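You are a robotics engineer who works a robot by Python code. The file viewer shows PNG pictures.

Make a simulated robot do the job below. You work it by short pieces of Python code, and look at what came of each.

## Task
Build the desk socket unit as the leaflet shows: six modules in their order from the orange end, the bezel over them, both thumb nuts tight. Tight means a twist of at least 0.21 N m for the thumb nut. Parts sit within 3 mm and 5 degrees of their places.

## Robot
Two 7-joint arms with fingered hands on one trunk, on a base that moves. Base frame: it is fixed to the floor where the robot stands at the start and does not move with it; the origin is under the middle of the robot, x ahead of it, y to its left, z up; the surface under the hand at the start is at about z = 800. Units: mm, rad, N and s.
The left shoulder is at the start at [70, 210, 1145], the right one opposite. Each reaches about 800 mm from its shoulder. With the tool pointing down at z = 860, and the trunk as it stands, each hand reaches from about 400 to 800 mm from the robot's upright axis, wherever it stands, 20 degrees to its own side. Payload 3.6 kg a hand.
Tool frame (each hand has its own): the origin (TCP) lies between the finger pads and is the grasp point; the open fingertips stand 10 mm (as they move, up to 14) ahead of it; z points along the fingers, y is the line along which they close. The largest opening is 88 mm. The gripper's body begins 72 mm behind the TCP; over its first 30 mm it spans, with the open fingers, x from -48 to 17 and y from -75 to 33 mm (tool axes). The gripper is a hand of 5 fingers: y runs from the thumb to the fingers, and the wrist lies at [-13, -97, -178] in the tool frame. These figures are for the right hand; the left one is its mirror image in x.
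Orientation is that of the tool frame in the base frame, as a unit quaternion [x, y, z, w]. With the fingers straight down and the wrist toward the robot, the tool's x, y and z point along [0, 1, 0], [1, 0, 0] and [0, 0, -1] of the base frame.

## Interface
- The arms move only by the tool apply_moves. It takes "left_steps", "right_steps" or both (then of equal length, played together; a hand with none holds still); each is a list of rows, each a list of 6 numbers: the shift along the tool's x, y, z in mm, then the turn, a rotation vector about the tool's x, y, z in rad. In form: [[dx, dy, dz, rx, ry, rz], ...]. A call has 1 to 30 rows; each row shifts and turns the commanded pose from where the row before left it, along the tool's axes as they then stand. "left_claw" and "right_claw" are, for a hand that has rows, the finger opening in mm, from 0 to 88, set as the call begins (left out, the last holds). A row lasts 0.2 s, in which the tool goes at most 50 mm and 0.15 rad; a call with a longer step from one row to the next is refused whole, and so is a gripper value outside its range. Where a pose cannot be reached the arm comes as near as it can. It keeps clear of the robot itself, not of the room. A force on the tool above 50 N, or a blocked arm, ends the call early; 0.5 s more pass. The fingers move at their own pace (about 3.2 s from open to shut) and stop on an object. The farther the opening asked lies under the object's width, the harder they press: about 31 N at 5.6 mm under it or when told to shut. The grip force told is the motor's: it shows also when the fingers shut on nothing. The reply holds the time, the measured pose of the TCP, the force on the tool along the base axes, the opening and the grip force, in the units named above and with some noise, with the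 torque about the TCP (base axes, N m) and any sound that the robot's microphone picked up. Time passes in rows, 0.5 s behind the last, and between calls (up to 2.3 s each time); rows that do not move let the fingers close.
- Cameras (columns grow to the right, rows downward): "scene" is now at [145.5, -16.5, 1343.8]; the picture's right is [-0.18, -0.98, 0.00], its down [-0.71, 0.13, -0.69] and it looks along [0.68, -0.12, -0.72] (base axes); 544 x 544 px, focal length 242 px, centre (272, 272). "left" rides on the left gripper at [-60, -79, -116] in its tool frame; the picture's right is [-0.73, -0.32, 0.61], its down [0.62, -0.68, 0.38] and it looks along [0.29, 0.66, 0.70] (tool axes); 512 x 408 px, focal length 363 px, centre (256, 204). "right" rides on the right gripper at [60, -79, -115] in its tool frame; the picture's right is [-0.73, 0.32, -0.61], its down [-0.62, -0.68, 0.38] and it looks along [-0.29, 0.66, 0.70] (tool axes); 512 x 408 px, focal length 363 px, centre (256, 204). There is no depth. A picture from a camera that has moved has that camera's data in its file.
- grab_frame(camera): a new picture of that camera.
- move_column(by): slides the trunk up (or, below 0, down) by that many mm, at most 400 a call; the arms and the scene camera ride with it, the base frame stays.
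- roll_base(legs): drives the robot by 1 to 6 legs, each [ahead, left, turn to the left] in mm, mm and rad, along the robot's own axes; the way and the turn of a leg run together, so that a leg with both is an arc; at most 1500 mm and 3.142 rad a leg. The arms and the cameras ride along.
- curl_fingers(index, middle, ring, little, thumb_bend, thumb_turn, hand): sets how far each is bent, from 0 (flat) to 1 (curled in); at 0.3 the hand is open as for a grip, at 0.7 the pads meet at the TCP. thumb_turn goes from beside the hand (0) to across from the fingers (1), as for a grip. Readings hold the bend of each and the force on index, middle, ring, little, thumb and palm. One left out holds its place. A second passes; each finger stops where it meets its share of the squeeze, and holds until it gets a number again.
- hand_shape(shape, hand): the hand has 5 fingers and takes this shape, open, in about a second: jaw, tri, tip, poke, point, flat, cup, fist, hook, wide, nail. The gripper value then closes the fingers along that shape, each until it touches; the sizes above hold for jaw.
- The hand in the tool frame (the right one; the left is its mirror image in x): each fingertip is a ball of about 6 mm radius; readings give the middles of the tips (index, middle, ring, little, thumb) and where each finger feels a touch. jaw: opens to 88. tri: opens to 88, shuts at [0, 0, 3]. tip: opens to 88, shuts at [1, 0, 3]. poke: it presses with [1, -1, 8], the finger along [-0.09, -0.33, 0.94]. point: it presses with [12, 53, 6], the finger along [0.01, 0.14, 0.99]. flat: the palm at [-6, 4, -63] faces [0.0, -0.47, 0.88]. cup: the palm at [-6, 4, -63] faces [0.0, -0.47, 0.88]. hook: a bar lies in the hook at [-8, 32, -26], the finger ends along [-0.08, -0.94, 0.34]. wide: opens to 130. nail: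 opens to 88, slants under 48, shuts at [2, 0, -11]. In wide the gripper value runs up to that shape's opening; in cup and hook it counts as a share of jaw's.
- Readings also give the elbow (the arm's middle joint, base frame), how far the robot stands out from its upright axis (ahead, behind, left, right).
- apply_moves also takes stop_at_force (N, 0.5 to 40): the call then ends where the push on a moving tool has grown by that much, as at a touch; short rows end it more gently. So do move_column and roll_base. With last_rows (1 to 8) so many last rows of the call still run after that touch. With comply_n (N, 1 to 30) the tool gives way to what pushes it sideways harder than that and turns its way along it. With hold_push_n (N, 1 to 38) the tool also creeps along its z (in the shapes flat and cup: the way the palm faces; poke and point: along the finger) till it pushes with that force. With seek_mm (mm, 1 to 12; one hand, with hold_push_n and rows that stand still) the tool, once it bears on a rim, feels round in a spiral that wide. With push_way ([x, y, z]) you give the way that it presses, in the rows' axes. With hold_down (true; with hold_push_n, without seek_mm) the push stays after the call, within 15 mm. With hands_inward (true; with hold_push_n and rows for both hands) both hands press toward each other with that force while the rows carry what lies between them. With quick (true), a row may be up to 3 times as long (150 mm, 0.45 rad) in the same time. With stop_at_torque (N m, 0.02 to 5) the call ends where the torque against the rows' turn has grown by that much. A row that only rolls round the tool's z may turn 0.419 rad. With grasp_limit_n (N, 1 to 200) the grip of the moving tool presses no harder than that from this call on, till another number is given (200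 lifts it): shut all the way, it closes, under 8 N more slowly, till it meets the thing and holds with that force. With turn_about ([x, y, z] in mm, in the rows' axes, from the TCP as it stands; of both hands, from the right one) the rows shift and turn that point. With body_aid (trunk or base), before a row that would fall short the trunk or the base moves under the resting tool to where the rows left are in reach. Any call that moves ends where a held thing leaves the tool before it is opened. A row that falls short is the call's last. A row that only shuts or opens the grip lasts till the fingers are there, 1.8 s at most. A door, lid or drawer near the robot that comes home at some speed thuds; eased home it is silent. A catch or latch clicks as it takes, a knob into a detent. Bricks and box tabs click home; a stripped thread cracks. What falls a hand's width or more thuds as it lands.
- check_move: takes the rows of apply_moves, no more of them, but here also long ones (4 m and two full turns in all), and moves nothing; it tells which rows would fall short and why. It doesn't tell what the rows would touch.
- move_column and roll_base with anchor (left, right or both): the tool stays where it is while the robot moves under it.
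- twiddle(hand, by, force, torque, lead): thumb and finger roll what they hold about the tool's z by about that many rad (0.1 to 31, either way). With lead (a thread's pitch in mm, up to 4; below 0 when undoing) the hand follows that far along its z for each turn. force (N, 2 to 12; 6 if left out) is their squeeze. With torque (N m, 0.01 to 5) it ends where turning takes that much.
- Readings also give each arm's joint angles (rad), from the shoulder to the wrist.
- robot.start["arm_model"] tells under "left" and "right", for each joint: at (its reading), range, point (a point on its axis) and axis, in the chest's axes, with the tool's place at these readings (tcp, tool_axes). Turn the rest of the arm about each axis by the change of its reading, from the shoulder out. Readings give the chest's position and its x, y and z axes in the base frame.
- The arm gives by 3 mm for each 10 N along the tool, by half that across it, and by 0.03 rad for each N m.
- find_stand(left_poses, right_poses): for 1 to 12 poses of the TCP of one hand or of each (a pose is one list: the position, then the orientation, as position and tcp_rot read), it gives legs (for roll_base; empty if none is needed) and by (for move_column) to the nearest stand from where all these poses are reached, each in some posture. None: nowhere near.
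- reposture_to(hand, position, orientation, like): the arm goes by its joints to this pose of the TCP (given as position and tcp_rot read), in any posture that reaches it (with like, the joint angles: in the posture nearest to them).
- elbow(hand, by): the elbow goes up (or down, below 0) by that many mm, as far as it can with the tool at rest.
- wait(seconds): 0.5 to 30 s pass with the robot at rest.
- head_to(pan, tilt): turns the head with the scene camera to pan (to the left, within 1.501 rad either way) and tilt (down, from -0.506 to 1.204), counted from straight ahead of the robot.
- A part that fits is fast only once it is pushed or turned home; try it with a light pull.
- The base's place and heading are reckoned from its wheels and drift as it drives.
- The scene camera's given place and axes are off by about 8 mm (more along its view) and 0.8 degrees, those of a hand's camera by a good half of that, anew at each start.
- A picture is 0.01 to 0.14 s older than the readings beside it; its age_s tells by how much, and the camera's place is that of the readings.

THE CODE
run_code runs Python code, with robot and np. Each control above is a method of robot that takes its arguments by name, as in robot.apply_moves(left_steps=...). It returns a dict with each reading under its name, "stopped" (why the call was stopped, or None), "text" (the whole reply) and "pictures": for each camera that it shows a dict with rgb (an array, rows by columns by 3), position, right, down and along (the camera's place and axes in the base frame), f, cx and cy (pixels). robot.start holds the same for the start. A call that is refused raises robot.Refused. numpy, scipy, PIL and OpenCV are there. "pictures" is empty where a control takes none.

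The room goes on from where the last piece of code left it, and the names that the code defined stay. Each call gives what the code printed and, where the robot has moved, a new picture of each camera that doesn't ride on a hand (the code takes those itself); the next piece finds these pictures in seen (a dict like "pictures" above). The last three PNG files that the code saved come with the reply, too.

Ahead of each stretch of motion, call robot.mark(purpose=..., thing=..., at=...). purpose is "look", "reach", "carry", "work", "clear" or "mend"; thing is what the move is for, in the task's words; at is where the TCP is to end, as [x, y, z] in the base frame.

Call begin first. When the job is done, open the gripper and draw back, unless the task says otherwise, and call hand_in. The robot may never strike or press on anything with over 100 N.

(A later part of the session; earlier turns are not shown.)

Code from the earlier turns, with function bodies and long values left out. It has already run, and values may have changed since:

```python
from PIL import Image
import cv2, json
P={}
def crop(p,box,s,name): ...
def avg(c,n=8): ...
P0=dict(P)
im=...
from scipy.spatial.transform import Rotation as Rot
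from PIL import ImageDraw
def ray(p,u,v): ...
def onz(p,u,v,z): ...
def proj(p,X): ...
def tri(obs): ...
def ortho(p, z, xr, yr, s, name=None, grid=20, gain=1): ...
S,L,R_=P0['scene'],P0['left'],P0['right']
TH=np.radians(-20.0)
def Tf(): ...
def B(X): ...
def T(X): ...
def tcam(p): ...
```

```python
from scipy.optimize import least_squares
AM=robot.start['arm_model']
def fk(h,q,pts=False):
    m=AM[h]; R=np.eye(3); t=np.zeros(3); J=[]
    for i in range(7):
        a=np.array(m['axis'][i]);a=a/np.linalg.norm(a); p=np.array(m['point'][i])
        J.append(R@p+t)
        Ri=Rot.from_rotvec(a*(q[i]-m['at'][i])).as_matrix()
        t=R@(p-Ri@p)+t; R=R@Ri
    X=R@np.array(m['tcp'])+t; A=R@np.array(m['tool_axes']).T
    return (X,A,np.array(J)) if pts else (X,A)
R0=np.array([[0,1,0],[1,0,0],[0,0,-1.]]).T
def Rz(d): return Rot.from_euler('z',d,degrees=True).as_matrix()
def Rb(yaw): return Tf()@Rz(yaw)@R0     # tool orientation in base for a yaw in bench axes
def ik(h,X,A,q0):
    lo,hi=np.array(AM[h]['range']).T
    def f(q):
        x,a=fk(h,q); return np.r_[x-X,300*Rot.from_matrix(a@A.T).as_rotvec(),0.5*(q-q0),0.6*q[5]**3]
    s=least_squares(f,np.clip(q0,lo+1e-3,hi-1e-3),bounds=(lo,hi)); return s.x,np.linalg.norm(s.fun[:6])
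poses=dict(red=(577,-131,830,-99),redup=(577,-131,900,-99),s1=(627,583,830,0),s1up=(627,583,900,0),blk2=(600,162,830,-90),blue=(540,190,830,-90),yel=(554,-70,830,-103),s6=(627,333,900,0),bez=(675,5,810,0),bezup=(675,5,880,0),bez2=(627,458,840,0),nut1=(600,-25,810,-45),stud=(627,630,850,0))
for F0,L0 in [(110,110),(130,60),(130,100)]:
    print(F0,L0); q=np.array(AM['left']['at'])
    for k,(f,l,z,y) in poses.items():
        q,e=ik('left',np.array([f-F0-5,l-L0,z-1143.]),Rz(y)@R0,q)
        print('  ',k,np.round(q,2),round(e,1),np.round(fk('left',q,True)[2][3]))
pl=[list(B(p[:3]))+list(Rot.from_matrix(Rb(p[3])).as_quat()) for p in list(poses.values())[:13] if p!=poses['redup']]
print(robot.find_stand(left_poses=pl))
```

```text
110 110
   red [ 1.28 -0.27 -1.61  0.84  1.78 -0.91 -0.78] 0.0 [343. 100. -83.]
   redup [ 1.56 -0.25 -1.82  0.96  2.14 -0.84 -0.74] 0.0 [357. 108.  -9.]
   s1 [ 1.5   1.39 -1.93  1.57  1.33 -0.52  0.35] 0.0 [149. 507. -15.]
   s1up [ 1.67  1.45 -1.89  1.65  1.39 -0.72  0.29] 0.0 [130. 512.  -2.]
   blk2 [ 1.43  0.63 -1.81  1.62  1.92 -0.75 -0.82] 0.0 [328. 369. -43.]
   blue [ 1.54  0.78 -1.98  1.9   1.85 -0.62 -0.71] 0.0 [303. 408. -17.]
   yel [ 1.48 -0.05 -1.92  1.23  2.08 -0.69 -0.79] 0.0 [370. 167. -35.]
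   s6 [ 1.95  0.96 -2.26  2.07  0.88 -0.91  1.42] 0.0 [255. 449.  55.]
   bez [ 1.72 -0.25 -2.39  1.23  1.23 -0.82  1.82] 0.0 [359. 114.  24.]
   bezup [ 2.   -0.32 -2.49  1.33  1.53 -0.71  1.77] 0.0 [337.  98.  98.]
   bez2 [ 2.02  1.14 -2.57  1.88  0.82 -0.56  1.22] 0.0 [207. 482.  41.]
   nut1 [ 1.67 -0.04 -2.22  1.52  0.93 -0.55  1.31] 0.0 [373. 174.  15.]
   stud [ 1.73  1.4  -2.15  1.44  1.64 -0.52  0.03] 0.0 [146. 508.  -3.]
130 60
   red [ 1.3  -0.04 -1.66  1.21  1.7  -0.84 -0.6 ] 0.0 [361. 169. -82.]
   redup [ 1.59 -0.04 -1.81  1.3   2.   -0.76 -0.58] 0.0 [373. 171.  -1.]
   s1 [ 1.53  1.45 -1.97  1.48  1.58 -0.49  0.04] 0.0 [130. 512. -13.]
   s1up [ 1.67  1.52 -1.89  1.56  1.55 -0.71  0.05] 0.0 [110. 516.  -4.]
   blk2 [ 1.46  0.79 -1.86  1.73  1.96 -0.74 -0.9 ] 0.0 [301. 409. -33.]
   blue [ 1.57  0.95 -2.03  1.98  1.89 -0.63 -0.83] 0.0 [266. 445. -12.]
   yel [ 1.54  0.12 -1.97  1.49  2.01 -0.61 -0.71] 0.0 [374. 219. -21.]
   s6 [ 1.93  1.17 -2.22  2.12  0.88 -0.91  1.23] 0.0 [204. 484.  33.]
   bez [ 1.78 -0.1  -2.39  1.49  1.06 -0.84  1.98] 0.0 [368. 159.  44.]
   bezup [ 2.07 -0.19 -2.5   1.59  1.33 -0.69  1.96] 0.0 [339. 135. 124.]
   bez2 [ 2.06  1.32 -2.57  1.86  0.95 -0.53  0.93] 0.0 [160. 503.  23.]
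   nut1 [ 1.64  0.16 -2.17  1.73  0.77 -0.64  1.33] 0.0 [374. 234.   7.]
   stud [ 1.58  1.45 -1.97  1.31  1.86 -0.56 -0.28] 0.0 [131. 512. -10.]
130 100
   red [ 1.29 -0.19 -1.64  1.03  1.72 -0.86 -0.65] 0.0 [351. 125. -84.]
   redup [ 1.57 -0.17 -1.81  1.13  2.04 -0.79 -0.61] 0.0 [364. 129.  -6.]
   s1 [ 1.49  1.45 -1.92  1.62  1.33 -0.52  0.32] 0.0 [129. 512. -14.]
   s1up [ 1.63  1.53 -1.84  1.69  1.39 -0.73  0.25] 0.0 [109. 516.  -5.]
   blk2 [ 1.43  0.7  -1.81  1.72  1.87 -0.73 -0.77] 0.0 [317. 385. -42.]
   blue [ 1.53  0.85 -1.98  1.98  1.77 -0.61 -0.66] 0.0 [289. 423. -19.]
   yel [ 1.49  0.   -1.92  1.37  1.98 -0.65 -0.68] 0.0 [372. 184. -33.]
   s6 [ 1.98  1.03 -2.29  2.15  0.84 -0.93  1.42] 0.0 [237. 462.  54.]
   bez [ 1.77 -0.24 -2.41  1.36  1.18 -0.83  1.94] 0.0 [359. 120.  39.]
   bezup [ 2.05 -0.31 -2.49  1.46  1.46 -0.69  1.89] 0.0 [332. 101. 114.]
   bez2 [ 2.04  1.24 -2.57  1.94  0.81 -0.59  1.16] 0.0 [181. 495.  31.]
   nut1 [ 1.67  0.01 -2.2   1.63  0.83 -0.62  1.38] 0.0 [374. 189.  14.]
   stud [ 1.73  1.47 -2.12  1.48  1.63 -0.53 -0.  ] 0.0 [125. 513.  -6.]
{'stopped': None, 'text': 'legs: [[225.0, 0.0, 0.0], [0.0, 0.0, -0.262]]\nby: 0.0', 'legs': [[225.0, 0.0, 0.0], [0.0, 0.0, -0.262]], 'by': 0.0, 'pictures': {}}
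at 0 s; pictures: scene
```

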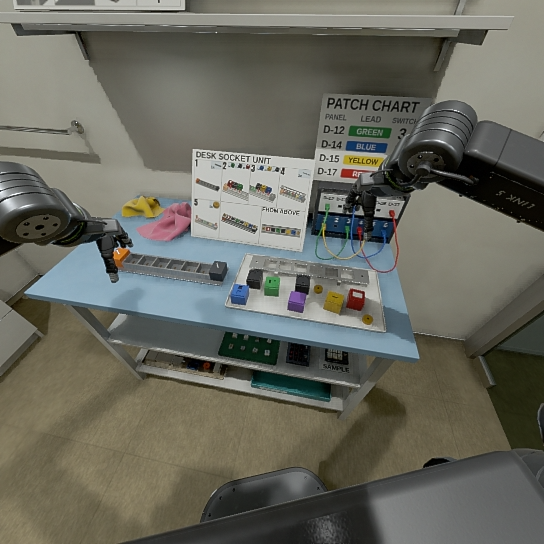

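```python
robot.mark(purpose="reach",thing="red module (stand square to the bench)",at=list(B([659,280,1039])))
r=robot.roll_base(legs=[[143.8,37.1,TH-0.002]])
print(r['stopped'])
r=robot.head_to(pan=0.25,tilt=0.92)
print(r['text'])
P1={c:avg(c) for c in ['scene','left','right']}
crop(P1['left'],(0,0,512,408),2.5,'b.png')
crop(P1['right'],(0,0,512,408),2,'c.png')
crop(P1['scene'],(60,100,544,400),3,'a.png')
```

```text
None
t: 3.5
left_position: [714.5, 32.8, 1038.9]
left_tcp_rot: [0.821, 0.57, -0.001, 0.0]
left_wrist_force: [0.4, -0.4, 0.7]
left_wrist_torque: [0.03, -0.01, 0.0]
left_finger_gap: 87.8
left_grip_force: 0.2
left_shape: jaw
left_bend: [0.3, 0.3, 0.3, 0.3, 0.3, 0.97]
left_finger forces: [0.0, 0.1, 0.0, 0.1, 0.0, 0.0]
left_fingertips: [[-5.2, 49.0, 2.4], [8.6, 50.1, 2.5], [23.8, 50.4, 0.4], [35.7, 47.4, -16.0], [-0.3, -49.8, 0.7]]
left_joint angles: [1.618, 1.037, -1.382, 2.04, 1.152, -1.414, 1.009]
left_elbow: [544.1, 353.9, 1158.9]
right_position: [534.9, -404.4, 1085.6]
right_tcp_rot: [0.822, 0.57, 0.0, -0.001]
right_wrist_force: [-0.6, -0.1, 0.3]
right_wrist_torque: [-0.02, -0.04, 0.0]
right_finger_gap: 87.8
right_grip_force: 0.1
right_shape: jaw
right_bend: [0.3, 0.3, 0.3, 0.3, 0.3, 0.97]
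right_finger forces: [0.1, 0.0, 0.0, 0.0, 0.1, 0.0]
right_fingertips: [[4.9, 49.1, 2.3], [-9.0, 50.4, 2.5], [-23.5, 49.5, 0.4], [-35.9, 48.2, -16.4], [-0.1, -51.0, 0.9]]
right_joint angles: [1.836, 1.131, -1.484, 2.035, -1.833, 1.414, -2.224]
right_elbow: [186.6, -511.0, 1190.0]
trunk travel left (down, up): [-681.0, 259.0]
robot x, y, heading: [148.0, 9.9, -0.359]
stands out: [588.0, 267.0, 528.0, 543.0]
chest position: [148.8, 10.1, 1144.9]
chest axes: [[0.9364, -0.351, -0.0026], [0.351, 0.9364, 0.0001], [0.0024, -0.001, 1.0]]
head pan, tilt: [0.248, 0.918]
at 4 s; pictures: scene, b.png, c.png, a.png
```

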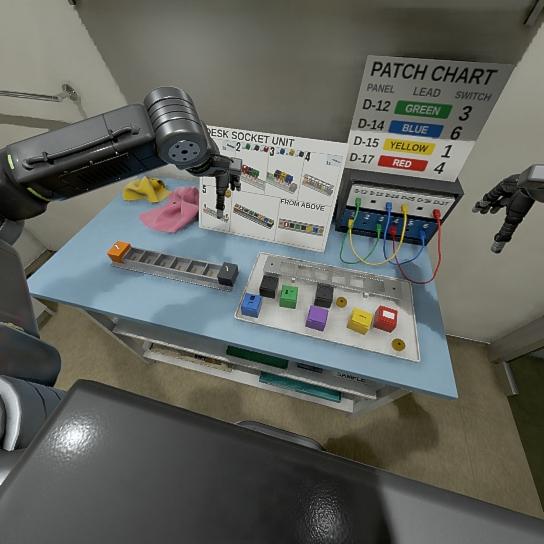

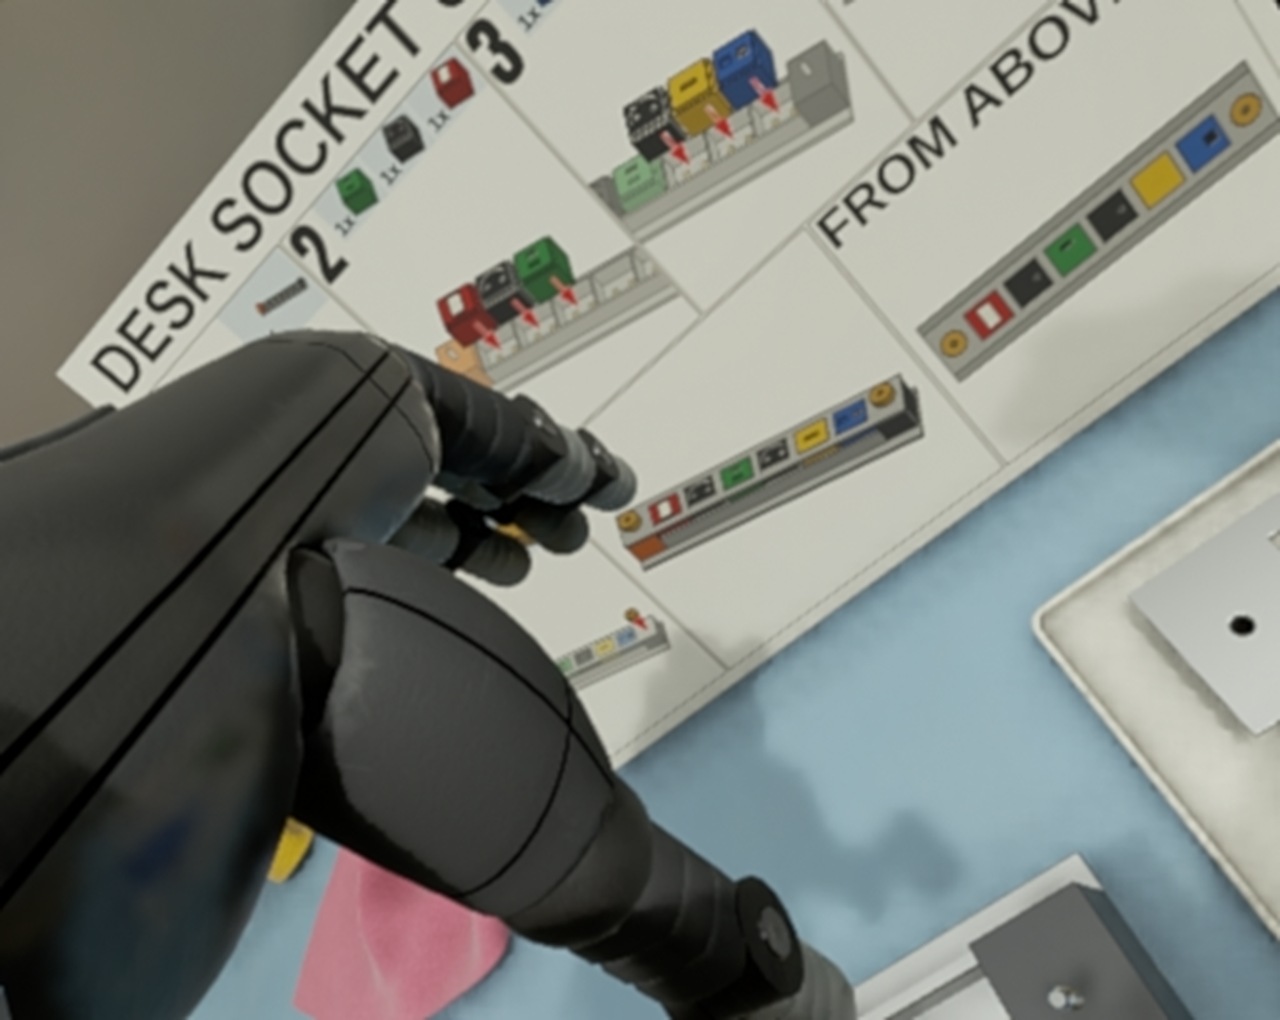

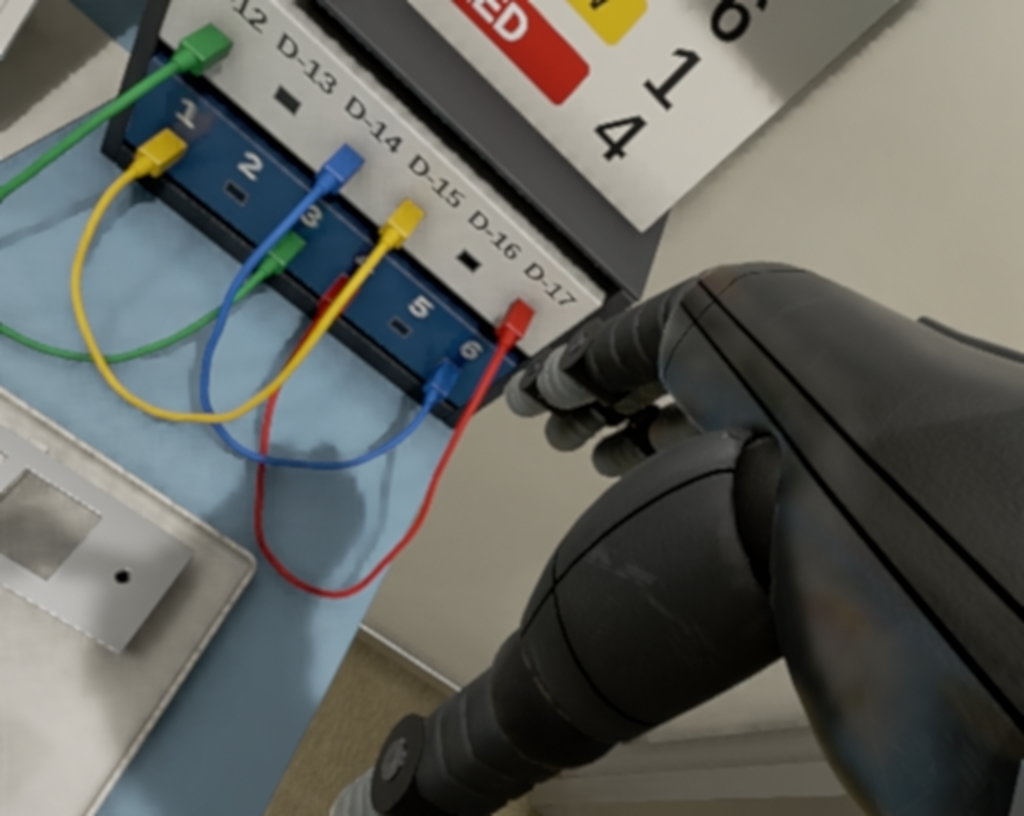

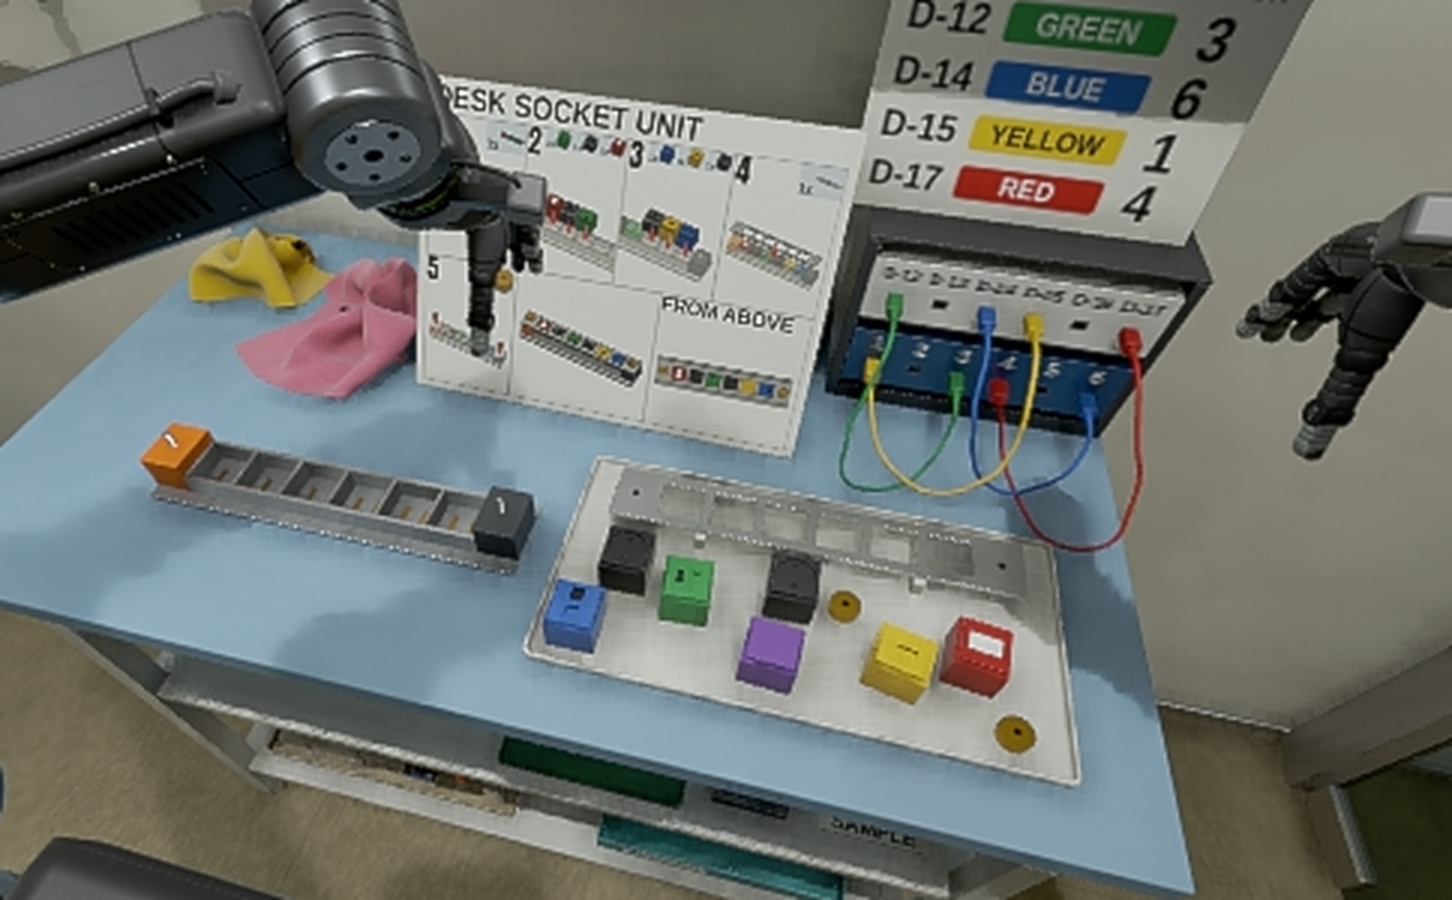

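```python
def rotcrop(p,c,ang,w,h,s,name,gain=1):
    M=cv2.getRotationMatrix2D(c,ang,s); M[:,2]+=np.array([w*s/2,h*s/2])-c
    im=cv2.warpAffine(p['rgb'],M,(int(w*s),int(h*s)),flags=cv2.INTER_LANCZOS4)
    im=(255*(im/255.)**(1/gain)).astype(np.uint8)
    Image.fromarray(im).save(name)
rotcrop(P1['left'],(255,80),-40,230,130,6.5,'a.png',1.2)
rotcrop(P1['left'],(380,130),-37,330,100,5,'b.png',1.2)
ortho(tcam(P1['scene']),835,(480,720),(-200,680),1.8,'c.png')
```

```text
at 4 s; pictures: a.png, b.png, c.png
```

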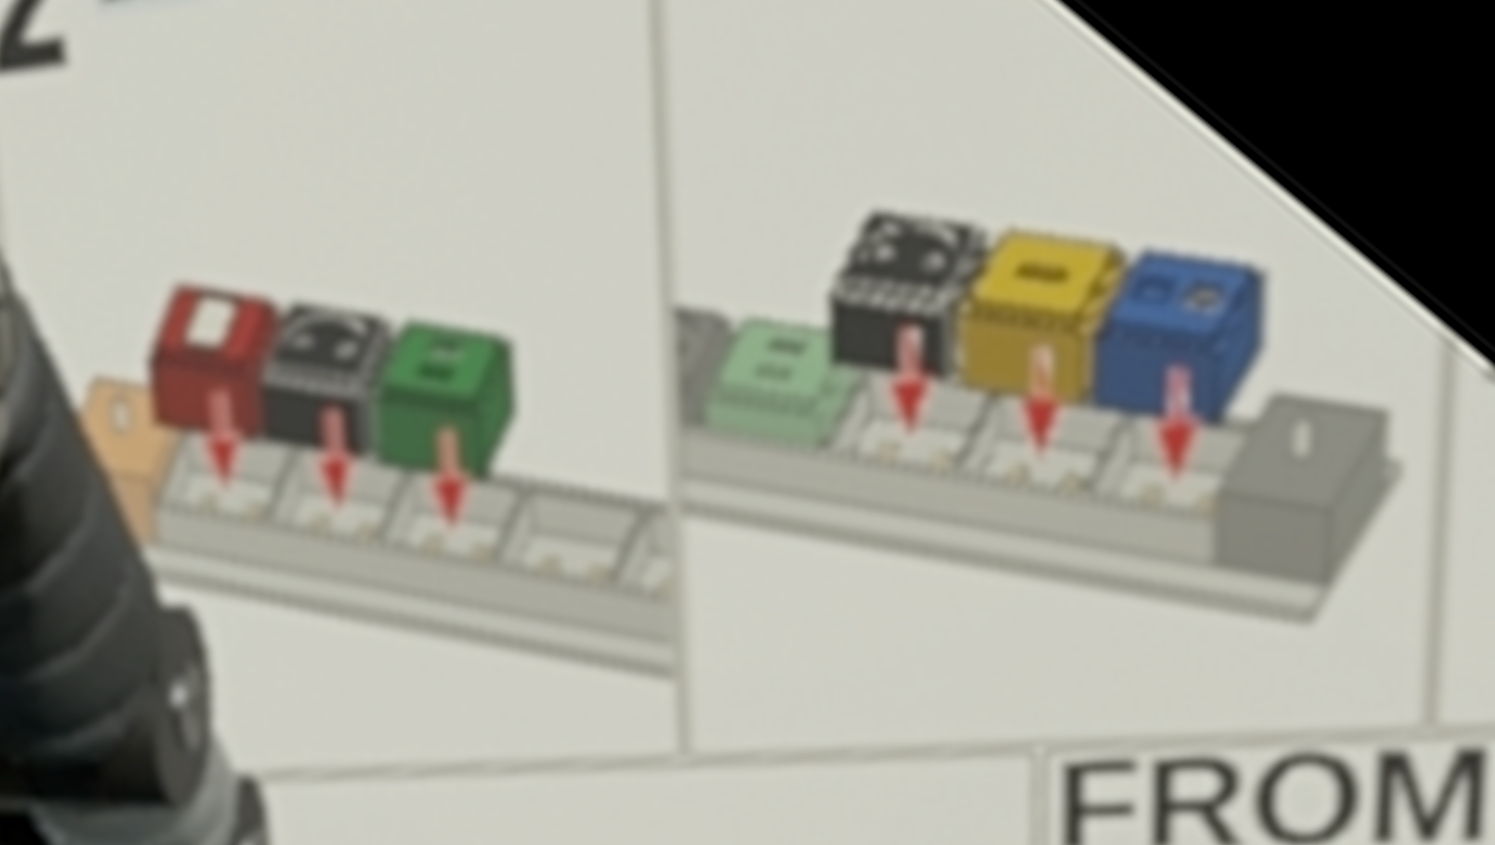

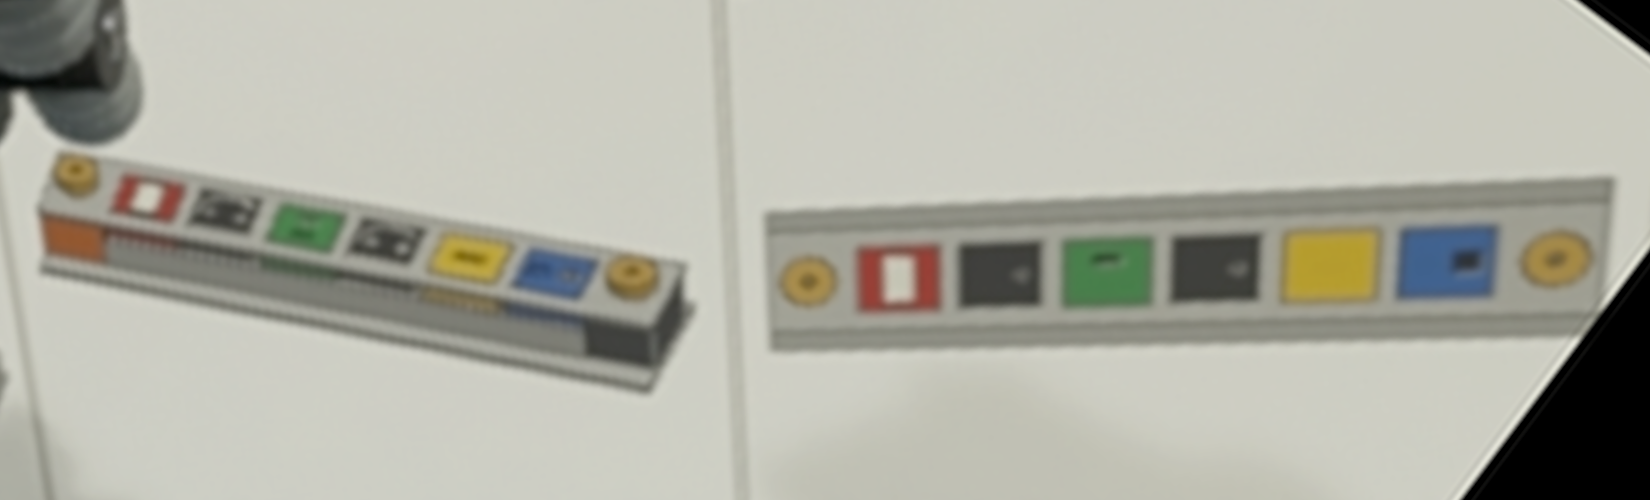

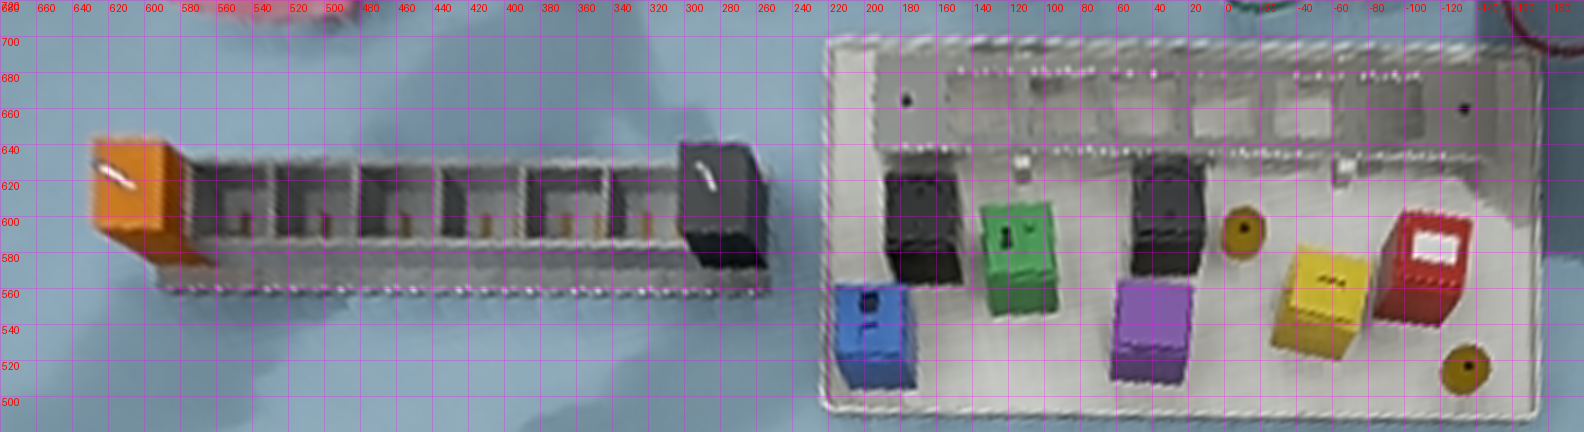

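```python
st=r
def chest(st): return np.array(st['chest position']),np.array(st['chest axes'])
def ikw(h,Xb,A,q0,dz=0):
    c,C=chest(st); return ik(h,C@(Xb-c-[0,0,dz]),C@A,q0)
def Rt(yaw,tilt=0,pitch=0): return Rb(yaw)@Rot.from_euler('y',tilt,degrees=True).as_matrix()@Rot.from_euler('x',pitch,degrees=True).as_matrix()
for dz in (0,80):
  for tilt in (0,-15,-30):
    print('dz',dz,'tilt',tilt, np.round(T(Rt(90,tilt)[:,2]),2))
    for name,pk,sl in [('blk1',(602,25),433),('green',(582,112),483),('blk2',(612,165),533),('blue',(542,195),333)]:
        q=np.array([1.5,1.3,-1.95,1.7,1.3,-0.6,0.5])
        out=[]
        for s in np.linspace(0,1,10):
            X=np.array([627,sl,835])*(1-s)+s*np.array([*pk,835])+[0,0,50*(0<s<1)]
            q,e=ikw('left',B(X),Rt(90*s,tilt),q,dz); out.append(e)
        print('  ',name,np.round(q,2),np.round(max(out),1),np.round(fk('left',q,True)[2][3]))
```

```text
dz 0 tilt 0 [ 0.  0. -1.]
   blk1 [ 1.84 -0.4  -2.49  1.2   2.13 -1.41  2.83] 4.5 [338.  74.  53.]
   green [ 1.99 -0.25 -2.57  1.57  2.09 -1.23  2.92] 0.0 [345. 120.  97.]
   blk2 [ 1.95 -0.07 -2.57  1.58  1.94 -1.26  2.87] 0.0 [359. 172.  91.]
   blue [ 2.03  0.01 -2.57  1.87  1.88 -1.2   3.  ] 16.7 [353. 198. 114.]
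dz 0 tilt -15 [ 0.26 -0.   -0.97]
   blk1 [ 1.85 -0.4  -2.47  1.25  1.97 -1.39  3.  ] 30.7 [338.  74.  56.]
   green [ 2.02 -0.28 -2.57  1.57  2.01 -1.21  3.  ] 49.2 [339. 110. 105.]
   blk2 [ 1.97 -0.08 -2.57  1.61  1.82 -1.22  3.  ] 41.3 [357. 169.  97.]
   blue [ 2.06  0.01 -2.57  1.84  1.83 -1.19  3.  ] 80.0 [349. 197. 125.]
dz 0 tilt -30 [ 0.5  -0.   -0.87]
   blk1 [ 1.8  -0.4  -2.46  1.15  1.82 -1.41  3.  ] 91.1 [340.  74.  41.]
   green [ 2.02 -0.31 -2.57  1.49  1.96 -1.24  3.  ] 112.9 [336. 101. 104.]
   blk2 [ 1.81  0.12 -2.34  1.56  1.45 -1.41  3.  ] 106.3 [370. 225.  54.]
   blue [ 1.82  0.51 -2.26  1.96  1.22 -1.41  3.  ] 142.6 [342. 340.  52.]
dz 80 tilt 0 [ 0.  0. -1.]
   blk1 [ 1.57 -0.4  -2.51  1.02  1.95 -1.41  2.86] 5.7 [343.  75. -22.]
   green [ 1.71 -0.23 -2.57  1.41  1.9  -1.25  2.99] 0.0 [363. 126.  19.]
   blk2 [ 1.7  -0.07 -2.57  1.42  1.79 -1.25  2.92] 0.0 [372. 172.  17.]
   blue [ 1.63  0.18 -2.38  1.66  1.55 -1.41  3.  ] 31.0 [373. 244.  -1.]
dz 80 tilt -15 [ 0.26 -0.   -0.97]
   blk1 [ 1.53 -0.4  -2.47  1.02  1.75 -1.41  3.  ] 33.6 [341.  74. -32.]
   green [ 1.68 -0.26 -2.57  1.3   1.81 -1.28  3.  ] 60.7 [361. 117.   7.]
   blk2 [ 1.57  0.07 -2.34  1.4   1.42 -1.41  3.  ] 49.4 [375. 211. -20.]
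   blue [ 1.59  0.27 -2.31  1.67  1.34 -1.41  3.  ] 90.4 [369. 272. -13.]
dz 80 tilt -30 [ 0.5  -0.   -0.87]
   blk1 [ 1.42 -0.4  -2.44  0.86  1.53 -1.41  3.  ] 94.6 [336.  73. -63.]
   green [ 1.52 -0.34 -2.57  1.03  1.68 -1.39  3.  ] 120.2 [350.  94. -36.]
   blk2 [ 1.45  0.19 -2.19  1.39  1.1  -1.41  3.  ] 106.5 [368. 246. -52.]
   blue [ 1.12  0.76 -1.86  1.92  0.53 -1.41  3.  ] 138.5 [ 281.  402. -111.]
at 4 s; pictures: none, as the robot has not moved
```

```python
for F0,L0,hd in [(140,300,0),(140,350,0),(140,250,10)]:
    print('stand',F0,L0,hd)
    for name,pk,yw,sl in [('red',(580,-118),81,583),('blk2',(612,168),90,533),('green',(582,115),95,483),('blk1',(604,30),90,433),('yel',(560,-58),-13,383),('blue',(542,197),90,333),('bez',(672,15),0,458),('nut',(520,-140),0,630)]:
        q=np.array([1.7,0.2,-1.9,1.3,-1.5,0.7,-1.5])
        out=[];qs=[]
        for s in np.linspace(0,1,10):
            X=np.array([627,sl,830])*(1-s)+s*np.array([*pk,830])+[0,0,55*(0<s<1)]
            q,e=ik('right',Rz(-hd)@(X-[F0+3,L0,1144]),Rz(yw*s-hd)@R0,q); out.append(e);qs.append(q)
        print('  ',name,np.round(qs[0],2),np.round(q,2),np.round(max(out),1))
```

```text
stand 140 300 0
   red [ 1.16 -0.4  -1.57  1.03 -2.63  1.38 -1.63] [ 1.36  0.85 -2.57  0.56 -2.86 -1.41 -2.3 ] 143.5
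   blk2 [ 1.19 -0.4  -1.6   1.   -2.58  1.41 -1.64] [ 1.91  0.61 -2.57  2.   -2.01  0.09 -3.  ] 79.6
   green [ 1.72 -0.4  -2.24  1.27 -1.92  1.04 -1.22] [ 1.88  0.76 -2.57  2.1  -2.2   0.17 -3.  ] 105.1
   blk1 [ 1.93 -0.4  -2.43  1.48 -1.85  0.83 -1.03] [ 1.83  0.95 -2.57  2.02 -2.32  0.15 -3.  ] 139.6
   yel [ 2.   -0.32 -2.5   1.66 -1.97  0.77 -0.89] [ 2.02  1.47 -2.57  2.22 -2.6   0.89 -1.71] 0.0
   blue [ 2.   -0.17 -2.51  1.8  -2.13  0.79 -0.83] [ 1.94  0.61 -2.57  2.14 -1.98  0.13 -3.  ] 41.2
   bez [ 1.84 -0.4  -2.35  1.38 -1.86  0.92 -1.12] [ 1.96  0.91 -2.57  1.88 -2.45  0.59 -1.59] 0.0
   nut [ 1.15 -0.4  -1.57  1.05 -2.65  1.33 -1.6 ] [ 1.75  1.83 -2.2   2.09 -2.19  0.62 -2.6 ] 80.6
stand 140 350 0
   red [ 1.19 -0.4  -1.6   1.   -2.58  1.41 -1.64] [ 1.34  0.9  -2.57  0.5  -2.86 -1.41 -2.34] 172.8
   blk2 [ 1.72 -0.4  -2.24  1.27 -1.92  1.04 -1.22] [ 1.89  0.74 -2.57  2.02 -2.12  0.13 -3.  ] 99.6
   green [ 1.93 -0.4  -2.43  1.48 -1.85  0.83 -1.03] [ 1.84  0.88 -2.57  2.1  -2.31  0.19 -3.  ] 130.6
   blk1 [ 2.   -0.32 -2.5   1.66 -1.97  0.77 -0.89] [ 1.75  1.05 -2.57  1.92 -2.48  0.03 -3.  ] 163.8
   yel [ 2.   -0.17 -2.51  1.8  -2.13  0.79 -0.83] [ 2.1   1.63 -2.57  2.12 -2.48  0.81 -2.  ] 0.0
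   blue [ 2.   -0.01 -2.53  1.91 -2.27  0.82 -0.82] [ 1.92  0.76 -2.57  2.18 -2.1   0.2  -3.  ] 64.0
   bez [ 1.99 -0.39 -2.49  1.58 -1.88  0.76 -0.94] [ 1.97  1.03 -2.57  1.82 -2.36  0.52 -1.81] 0.0
   nut [ 1.16 -0.4  -1.57  1.03 -2.63  1.38 -1.63] [ 1.74  1.85 -2.15  1.94 -1.93  0.57 -2.9 ] 39.5
stand 140 250 10
   red [ 1.21 -0.4  -1.57  0.88 -2.57  1.37 -1.57] [ 1.35  1.04 -2.57  0.68 -2.86 -1.41 -2.32] 129.5
   blk2 [ 1.41 -0.4  -1.89  0.91 -2.2   1.3  -1.44] [ 1.92  0.76 -2.57  2.06 -1.97  0.16 -3.  ] 57.5
   green [ 1.78 -0.4  -2.36  1.23 -1.77  1.   -1.15] [ 1.9   0.92 -2.57  2.18 -2.16  0.25 -3.  ] 83.4
   blk1 [ 1.96 -0.4  -2.53  1.47 -1.73  0.81 -0.97] [ 1.85  1.12 -2.57  2.13 -2.28  0.27 -3.  ] 121.3
   yel [ 2.02 -0.31 -2.56  1.66 -1.87  0.77 -0.82] [ 1.74  1.7  -2.3   2.38 -2.71  1.05 -1.66] 0.0
   blue [ 2.03 -0.16 -2.57  1.82 -2.06  0.81 -0.73] [ 1.94  0.75 -2.57  2.18 -1.94  0.18 -3.  ] 17.4
   bez [ 1.88 -0.4  -2.45  1.36 -1.73  0.89 -1.06] [ 1.98  1.13 -2.57  2.05 -2.54  0.78 -1.53] 0.0
   nut [ 1.21 -0.4  -1.57  0.9  -2.58  1.32 -1.55] [ 1.46  2.04 -2.04  2.27 -2.43  0.59 -2.31] 74.6
at 4 s; pictures: none, as the robot has not moved
```

```python
from scipy.spatial.transform import Slerp
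np.set_printoptions(precision=2,suppress=True,linewidth=160)
def pose(st,h): return np.array(st[h+'_position'],float),Rot.from_quat(st[h+'_tcp_rot']).as_matrix()
CMD={h:pose(st,h) for h in ('left','right')}
def yawof(A):
    M=Tf().T@A@R0.T; return Rot.from_matrix(M).as_euler('ZYX',degrees=True)
def show(r,h='left'):
    X,A=pose(r,h)
    print('t',r['t'],'stop',r['stopped'],'| pos',T(X),'ypr',yawof(A),'cmd',T(CMD[h][0]),'| F',T(r[h+'_wrist_force']),'M',T(r[h+'_wrist_torque']),'gap',r[h+'_finger_gap'],'grip',r[h+'_grip_force'],r[h+'_finger forces'])
    base={'t','trunk travel left (down, up)','robot x, y, heading','stands out','chest position','chest axes','head pan, tilt'}
    std=['position','tcp_rot','wrist_force','wrist_torque','finger_gap','grip_force','shape','bend','finger forces','fingertips','joint angles','elbow']
    for ln in r['text'].split('\n'):
        k=ln.split(':')[0]
        if k in base or any(k==a+'_'+b for a in('left','right') for b in std): continue
        print('   >',ln)
def rows_from(start,ps):
    X,A=start; rows=[]
    for X2,A2 in ps:
        rows.append([float(v) for v in np.r_[A.T@(X2-X),Rot.from_matrix(A.T@A2).as_rotvec()]]); X,A=X2,A2
    return rows
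def path(start,wps,v=42,w=0.13,smooth=0.8,ease=True):
    # wps: (bench position, base orientation); returns base poses, one for each row, corners rounded
    Xs=np.array([start[0]]+[B(p) for p,_ in wps]); Rs=Rot.from_matrix([start[1]]+[a for _,a in wps])
    d=[max(np.linalg.norm(Xs[i+1]-Xs[i])/v,(Rs[i].inv()*Rs[i+1]).magnitude()/w,1e-3) for i in range(len(wps))]
    t=np.r_[0,np.cumsum(d)]; Lt=t[-1]; sl=Slerp(t,Rs)
    n=int(np.ceil(Lt+(1.2 if ease and Lt>0.25 else 0)))
    wt=np.ones(n)
    if ease and n>=3: wt[0]=wt[-1]=0.4
    s=np.cumsum(wt)/wt.sum()*Lt; s[-1]=Lt; out=[]
    for u in s:
        hw=min(smooth,u,Lt-u); us=np.clip(u+np.linspace(-hw,hw,15),0,Lt)
        out.append((np.array([np.interp(us,t,Xs[:,k]).mean() for k in range(3)]),sl(us).mean().as_matrix()))
    return out
def run(ps,h='left',claw=None,still=0,quiet=False,**kw):
    global st
    rows=rows_from(CMD[h],ps)+[[0.]*6]*still
    a={h+'_steps':rows}
    if claw is not None: a[h+'_claw']=claw
    r=robot.apply_moves(**a,**kw); st=r
    if r['stopped'] or 'hold_push_n' in kw or 'comply_n' in kw: CMD[h]=pose(r,h)
    elif ps: CMD[h]=ps[-1]
    if not quiet: show(r,h)
    return r
def go(wps,h='left',v=42,w=0.13,smooth=0.8,**kw): return run(path(CMD[h],wps,v,w,smooth),h,**kw)
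def chk(wps,h='left'):
    print(robot.check_move(**{h+'_steps':rows_from(CMD[h],[(B(p),a) for p,a in wps])})['text'])
X,A=pose(st,'left'); p=P1['left']
CAM0=(A.T@(p['position']-X),A.T@np.array([p['right'],p['down'],p['along']]).T); print(CAM0)
def camat(Xb,A,C=None):
    C=C or CAM0; M=A@C[1]
    return dict(position=Xb+A@C[0],right=M[:,0],down=M[:,1],along=M[:,2],f=363.3,cx=256.,cy=204.)
obj=dict(blue=(542,197),blk2=(604,170),green=(583,116),blk1=(606,32),purple=(543,40),yel=(560,-57),red=(580,-117),nut1=(603,-15),nut2=(520,-143))
for X,y in [((590,215,985),-42),((580,60,945),-75),((578,-105,885),-99)]:
    c=camat(B(X),Rb(y)); print(X,y,{k:proj(c,B([*v,835])).round().tolist() for k,v in obj.items()})
chk([((590,215,985),Rb(-42)),((580,60,945),Rb(-75)),((578,-105,885),Rb(-99)),((578,-120,825),Rb(-99)),((578,-120,890),Rb(-99)),((600,300,900),Rb(-45)),((627,583,890),Rb(0)),((627,583,825),Rb(0)),((627,583,880),Rb(0)),((620,370,890),Rb(45)),((614,168,880),Rb(90)),((614,168,825),Rb(90))])
```

```text
(array([ -59.03,  -78.62, -116.61]), array([[-0.72,  0.63,  0.29],
       [-0.32, -0.68,  0.66],
       [ 0.61,  0.38,  0.7 ]]))
(590, 215, 985) -42 {'blue': [473.0, 321.0], 'blk2': [386.0, 260.0], 'green': [431.0, 197.0], 'blk1': [423.0, 104.0], 'purple': [512.0, 104.0], 'yel': [506.0, 4.0], 'red': [490.0, -44.0], 'nut1': [439.0, 57.0], 'nut2': [585.0, -98.0]}
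(580, 60, 945) -75 {'blue': [575.0, 658.0], 'blk2': [390.0, 556.0], 'green': [393.0, 420.0], 'blk1': [321.0, 287.0], 'purple': [414.0, 266.0], 'yel': [347.0, 160.0], 'red': [309.0, 120.0], 'nut1': [311.0, 228.0], 'nut2': [362.0, 62.0]}
(578, -105, 885) -99 {'blue': [-1908.0, -2032.0], 'blk2': [-33846.0, -56228.0], 'green': [1675.0, 2207.0], 'blk1': [540.0, 764.0], 'purple': [814.0, 695.0], 'yel': [418.0, 355.0], 'red': [306.0, 282.0], 'nut1': [415.0, 539.0], 'nut2': [356.0, 174.0]}
every row is in reach
left fingertips at the last pose, as now bent (base frame): [[655.0, -7.0, 824.0], [642.0, -1.0, 823.0], [629.0, 4.0, 826.0], [616.0, 6.0, 842.0], [616.0, -98.0, 825.0]]
at 4 s; pictures: scene
```

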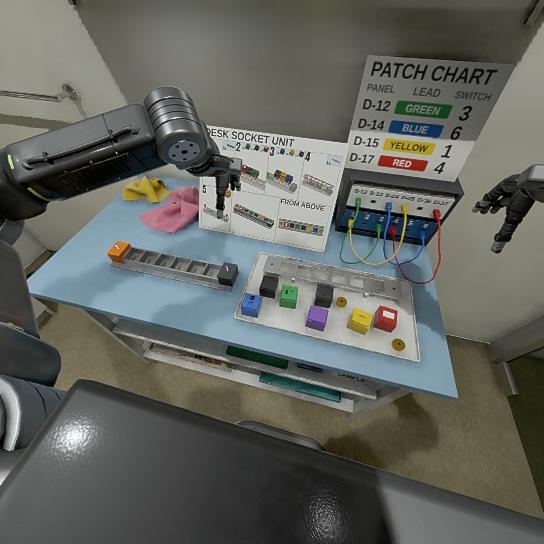

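```python
V={}
def snap(name,h='left',n=6):
    p=avg(h,n); p['tool']=pose(st,h); p['tips']=st[h+'_fingertips']; V[name]=p; return p
V['L1']=dict(P1['left'],tool=pose(st,'left'),tips=st['left_fingertips'])
robot.mark(purpose="reach",thing="red module",at=list(B([578,-120,825])))
st=robot.hand_shape(shape='tri',hand='left'); print(st['left_fingertips'])
go([((590,215,985),Rb(-42))],claw=60); print(st['left_fingertips'])
crop(snap('L2'),(0,0,512,408),3,'a.png')
go([((580,60,945),Rb(-75))]); print(st['left_fingertips'],st['left_joint angles'],st['chest position'])
crop(snap('L3'),(0,0,512,408),3,'b.png')
```

```text
[[-7.1, 48.7, 1.9], [6.6, 50.5, 2.2], [20.9, -6.2, -41.9], [31.2, -6.7, -46.7], [-0.3, -49.8, 0.7]]
t 6.5 stop None | pos [590.91 216.14 985.3 ] ypr [-42.12  -0.11  -0.03] cmd [590. 215. 985.] | F [-0.56  0.65  0.5 ] M [-0.02  0.02 -0.03] gap 63.0 grip 0.0 [0.0, 0.1, 0.1, 0.0, 0.1, 0.0]
   > left joints allow a turn about the tool's z of: [1.92, -2.443]
[[-6.9, 36.0, 3.1], [6.6, 36.8, 3.4], [20.3, -6.0, -47.0], [31.0, -6.7, -51.4], [-0.5, -36.2, 2.4]]
t 8.2 stop None | pos [580.27  59.13 944.4 ] ypr [-75.16  -0.11   0.12] cmd [580.  60. 945.] | F [ 0.22 -0.03  0.3 ] M [-0.01 -0.   -0.01] gap 63.0 grip 0.0 [0.0, 0.0, 0.1, 0.0, 0.0, 0.0]
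   > left joints allow a turn about the tool's z of: [1.571, -2.793]
[[-6.9, 36.0, 3.1], [6.6, 36.8, 3.4], [20.3, -6.0, -47.0], [31.0, -6.7, -51.4], [-0.5, -36.2, 2.4]] [1.484, 0.661, -1.538, 1.986, 1.478, -0.934, 0.028] [148.7, 9.7, 1144.5]
at 8 s; pictures: scene, a.png, b.png
```

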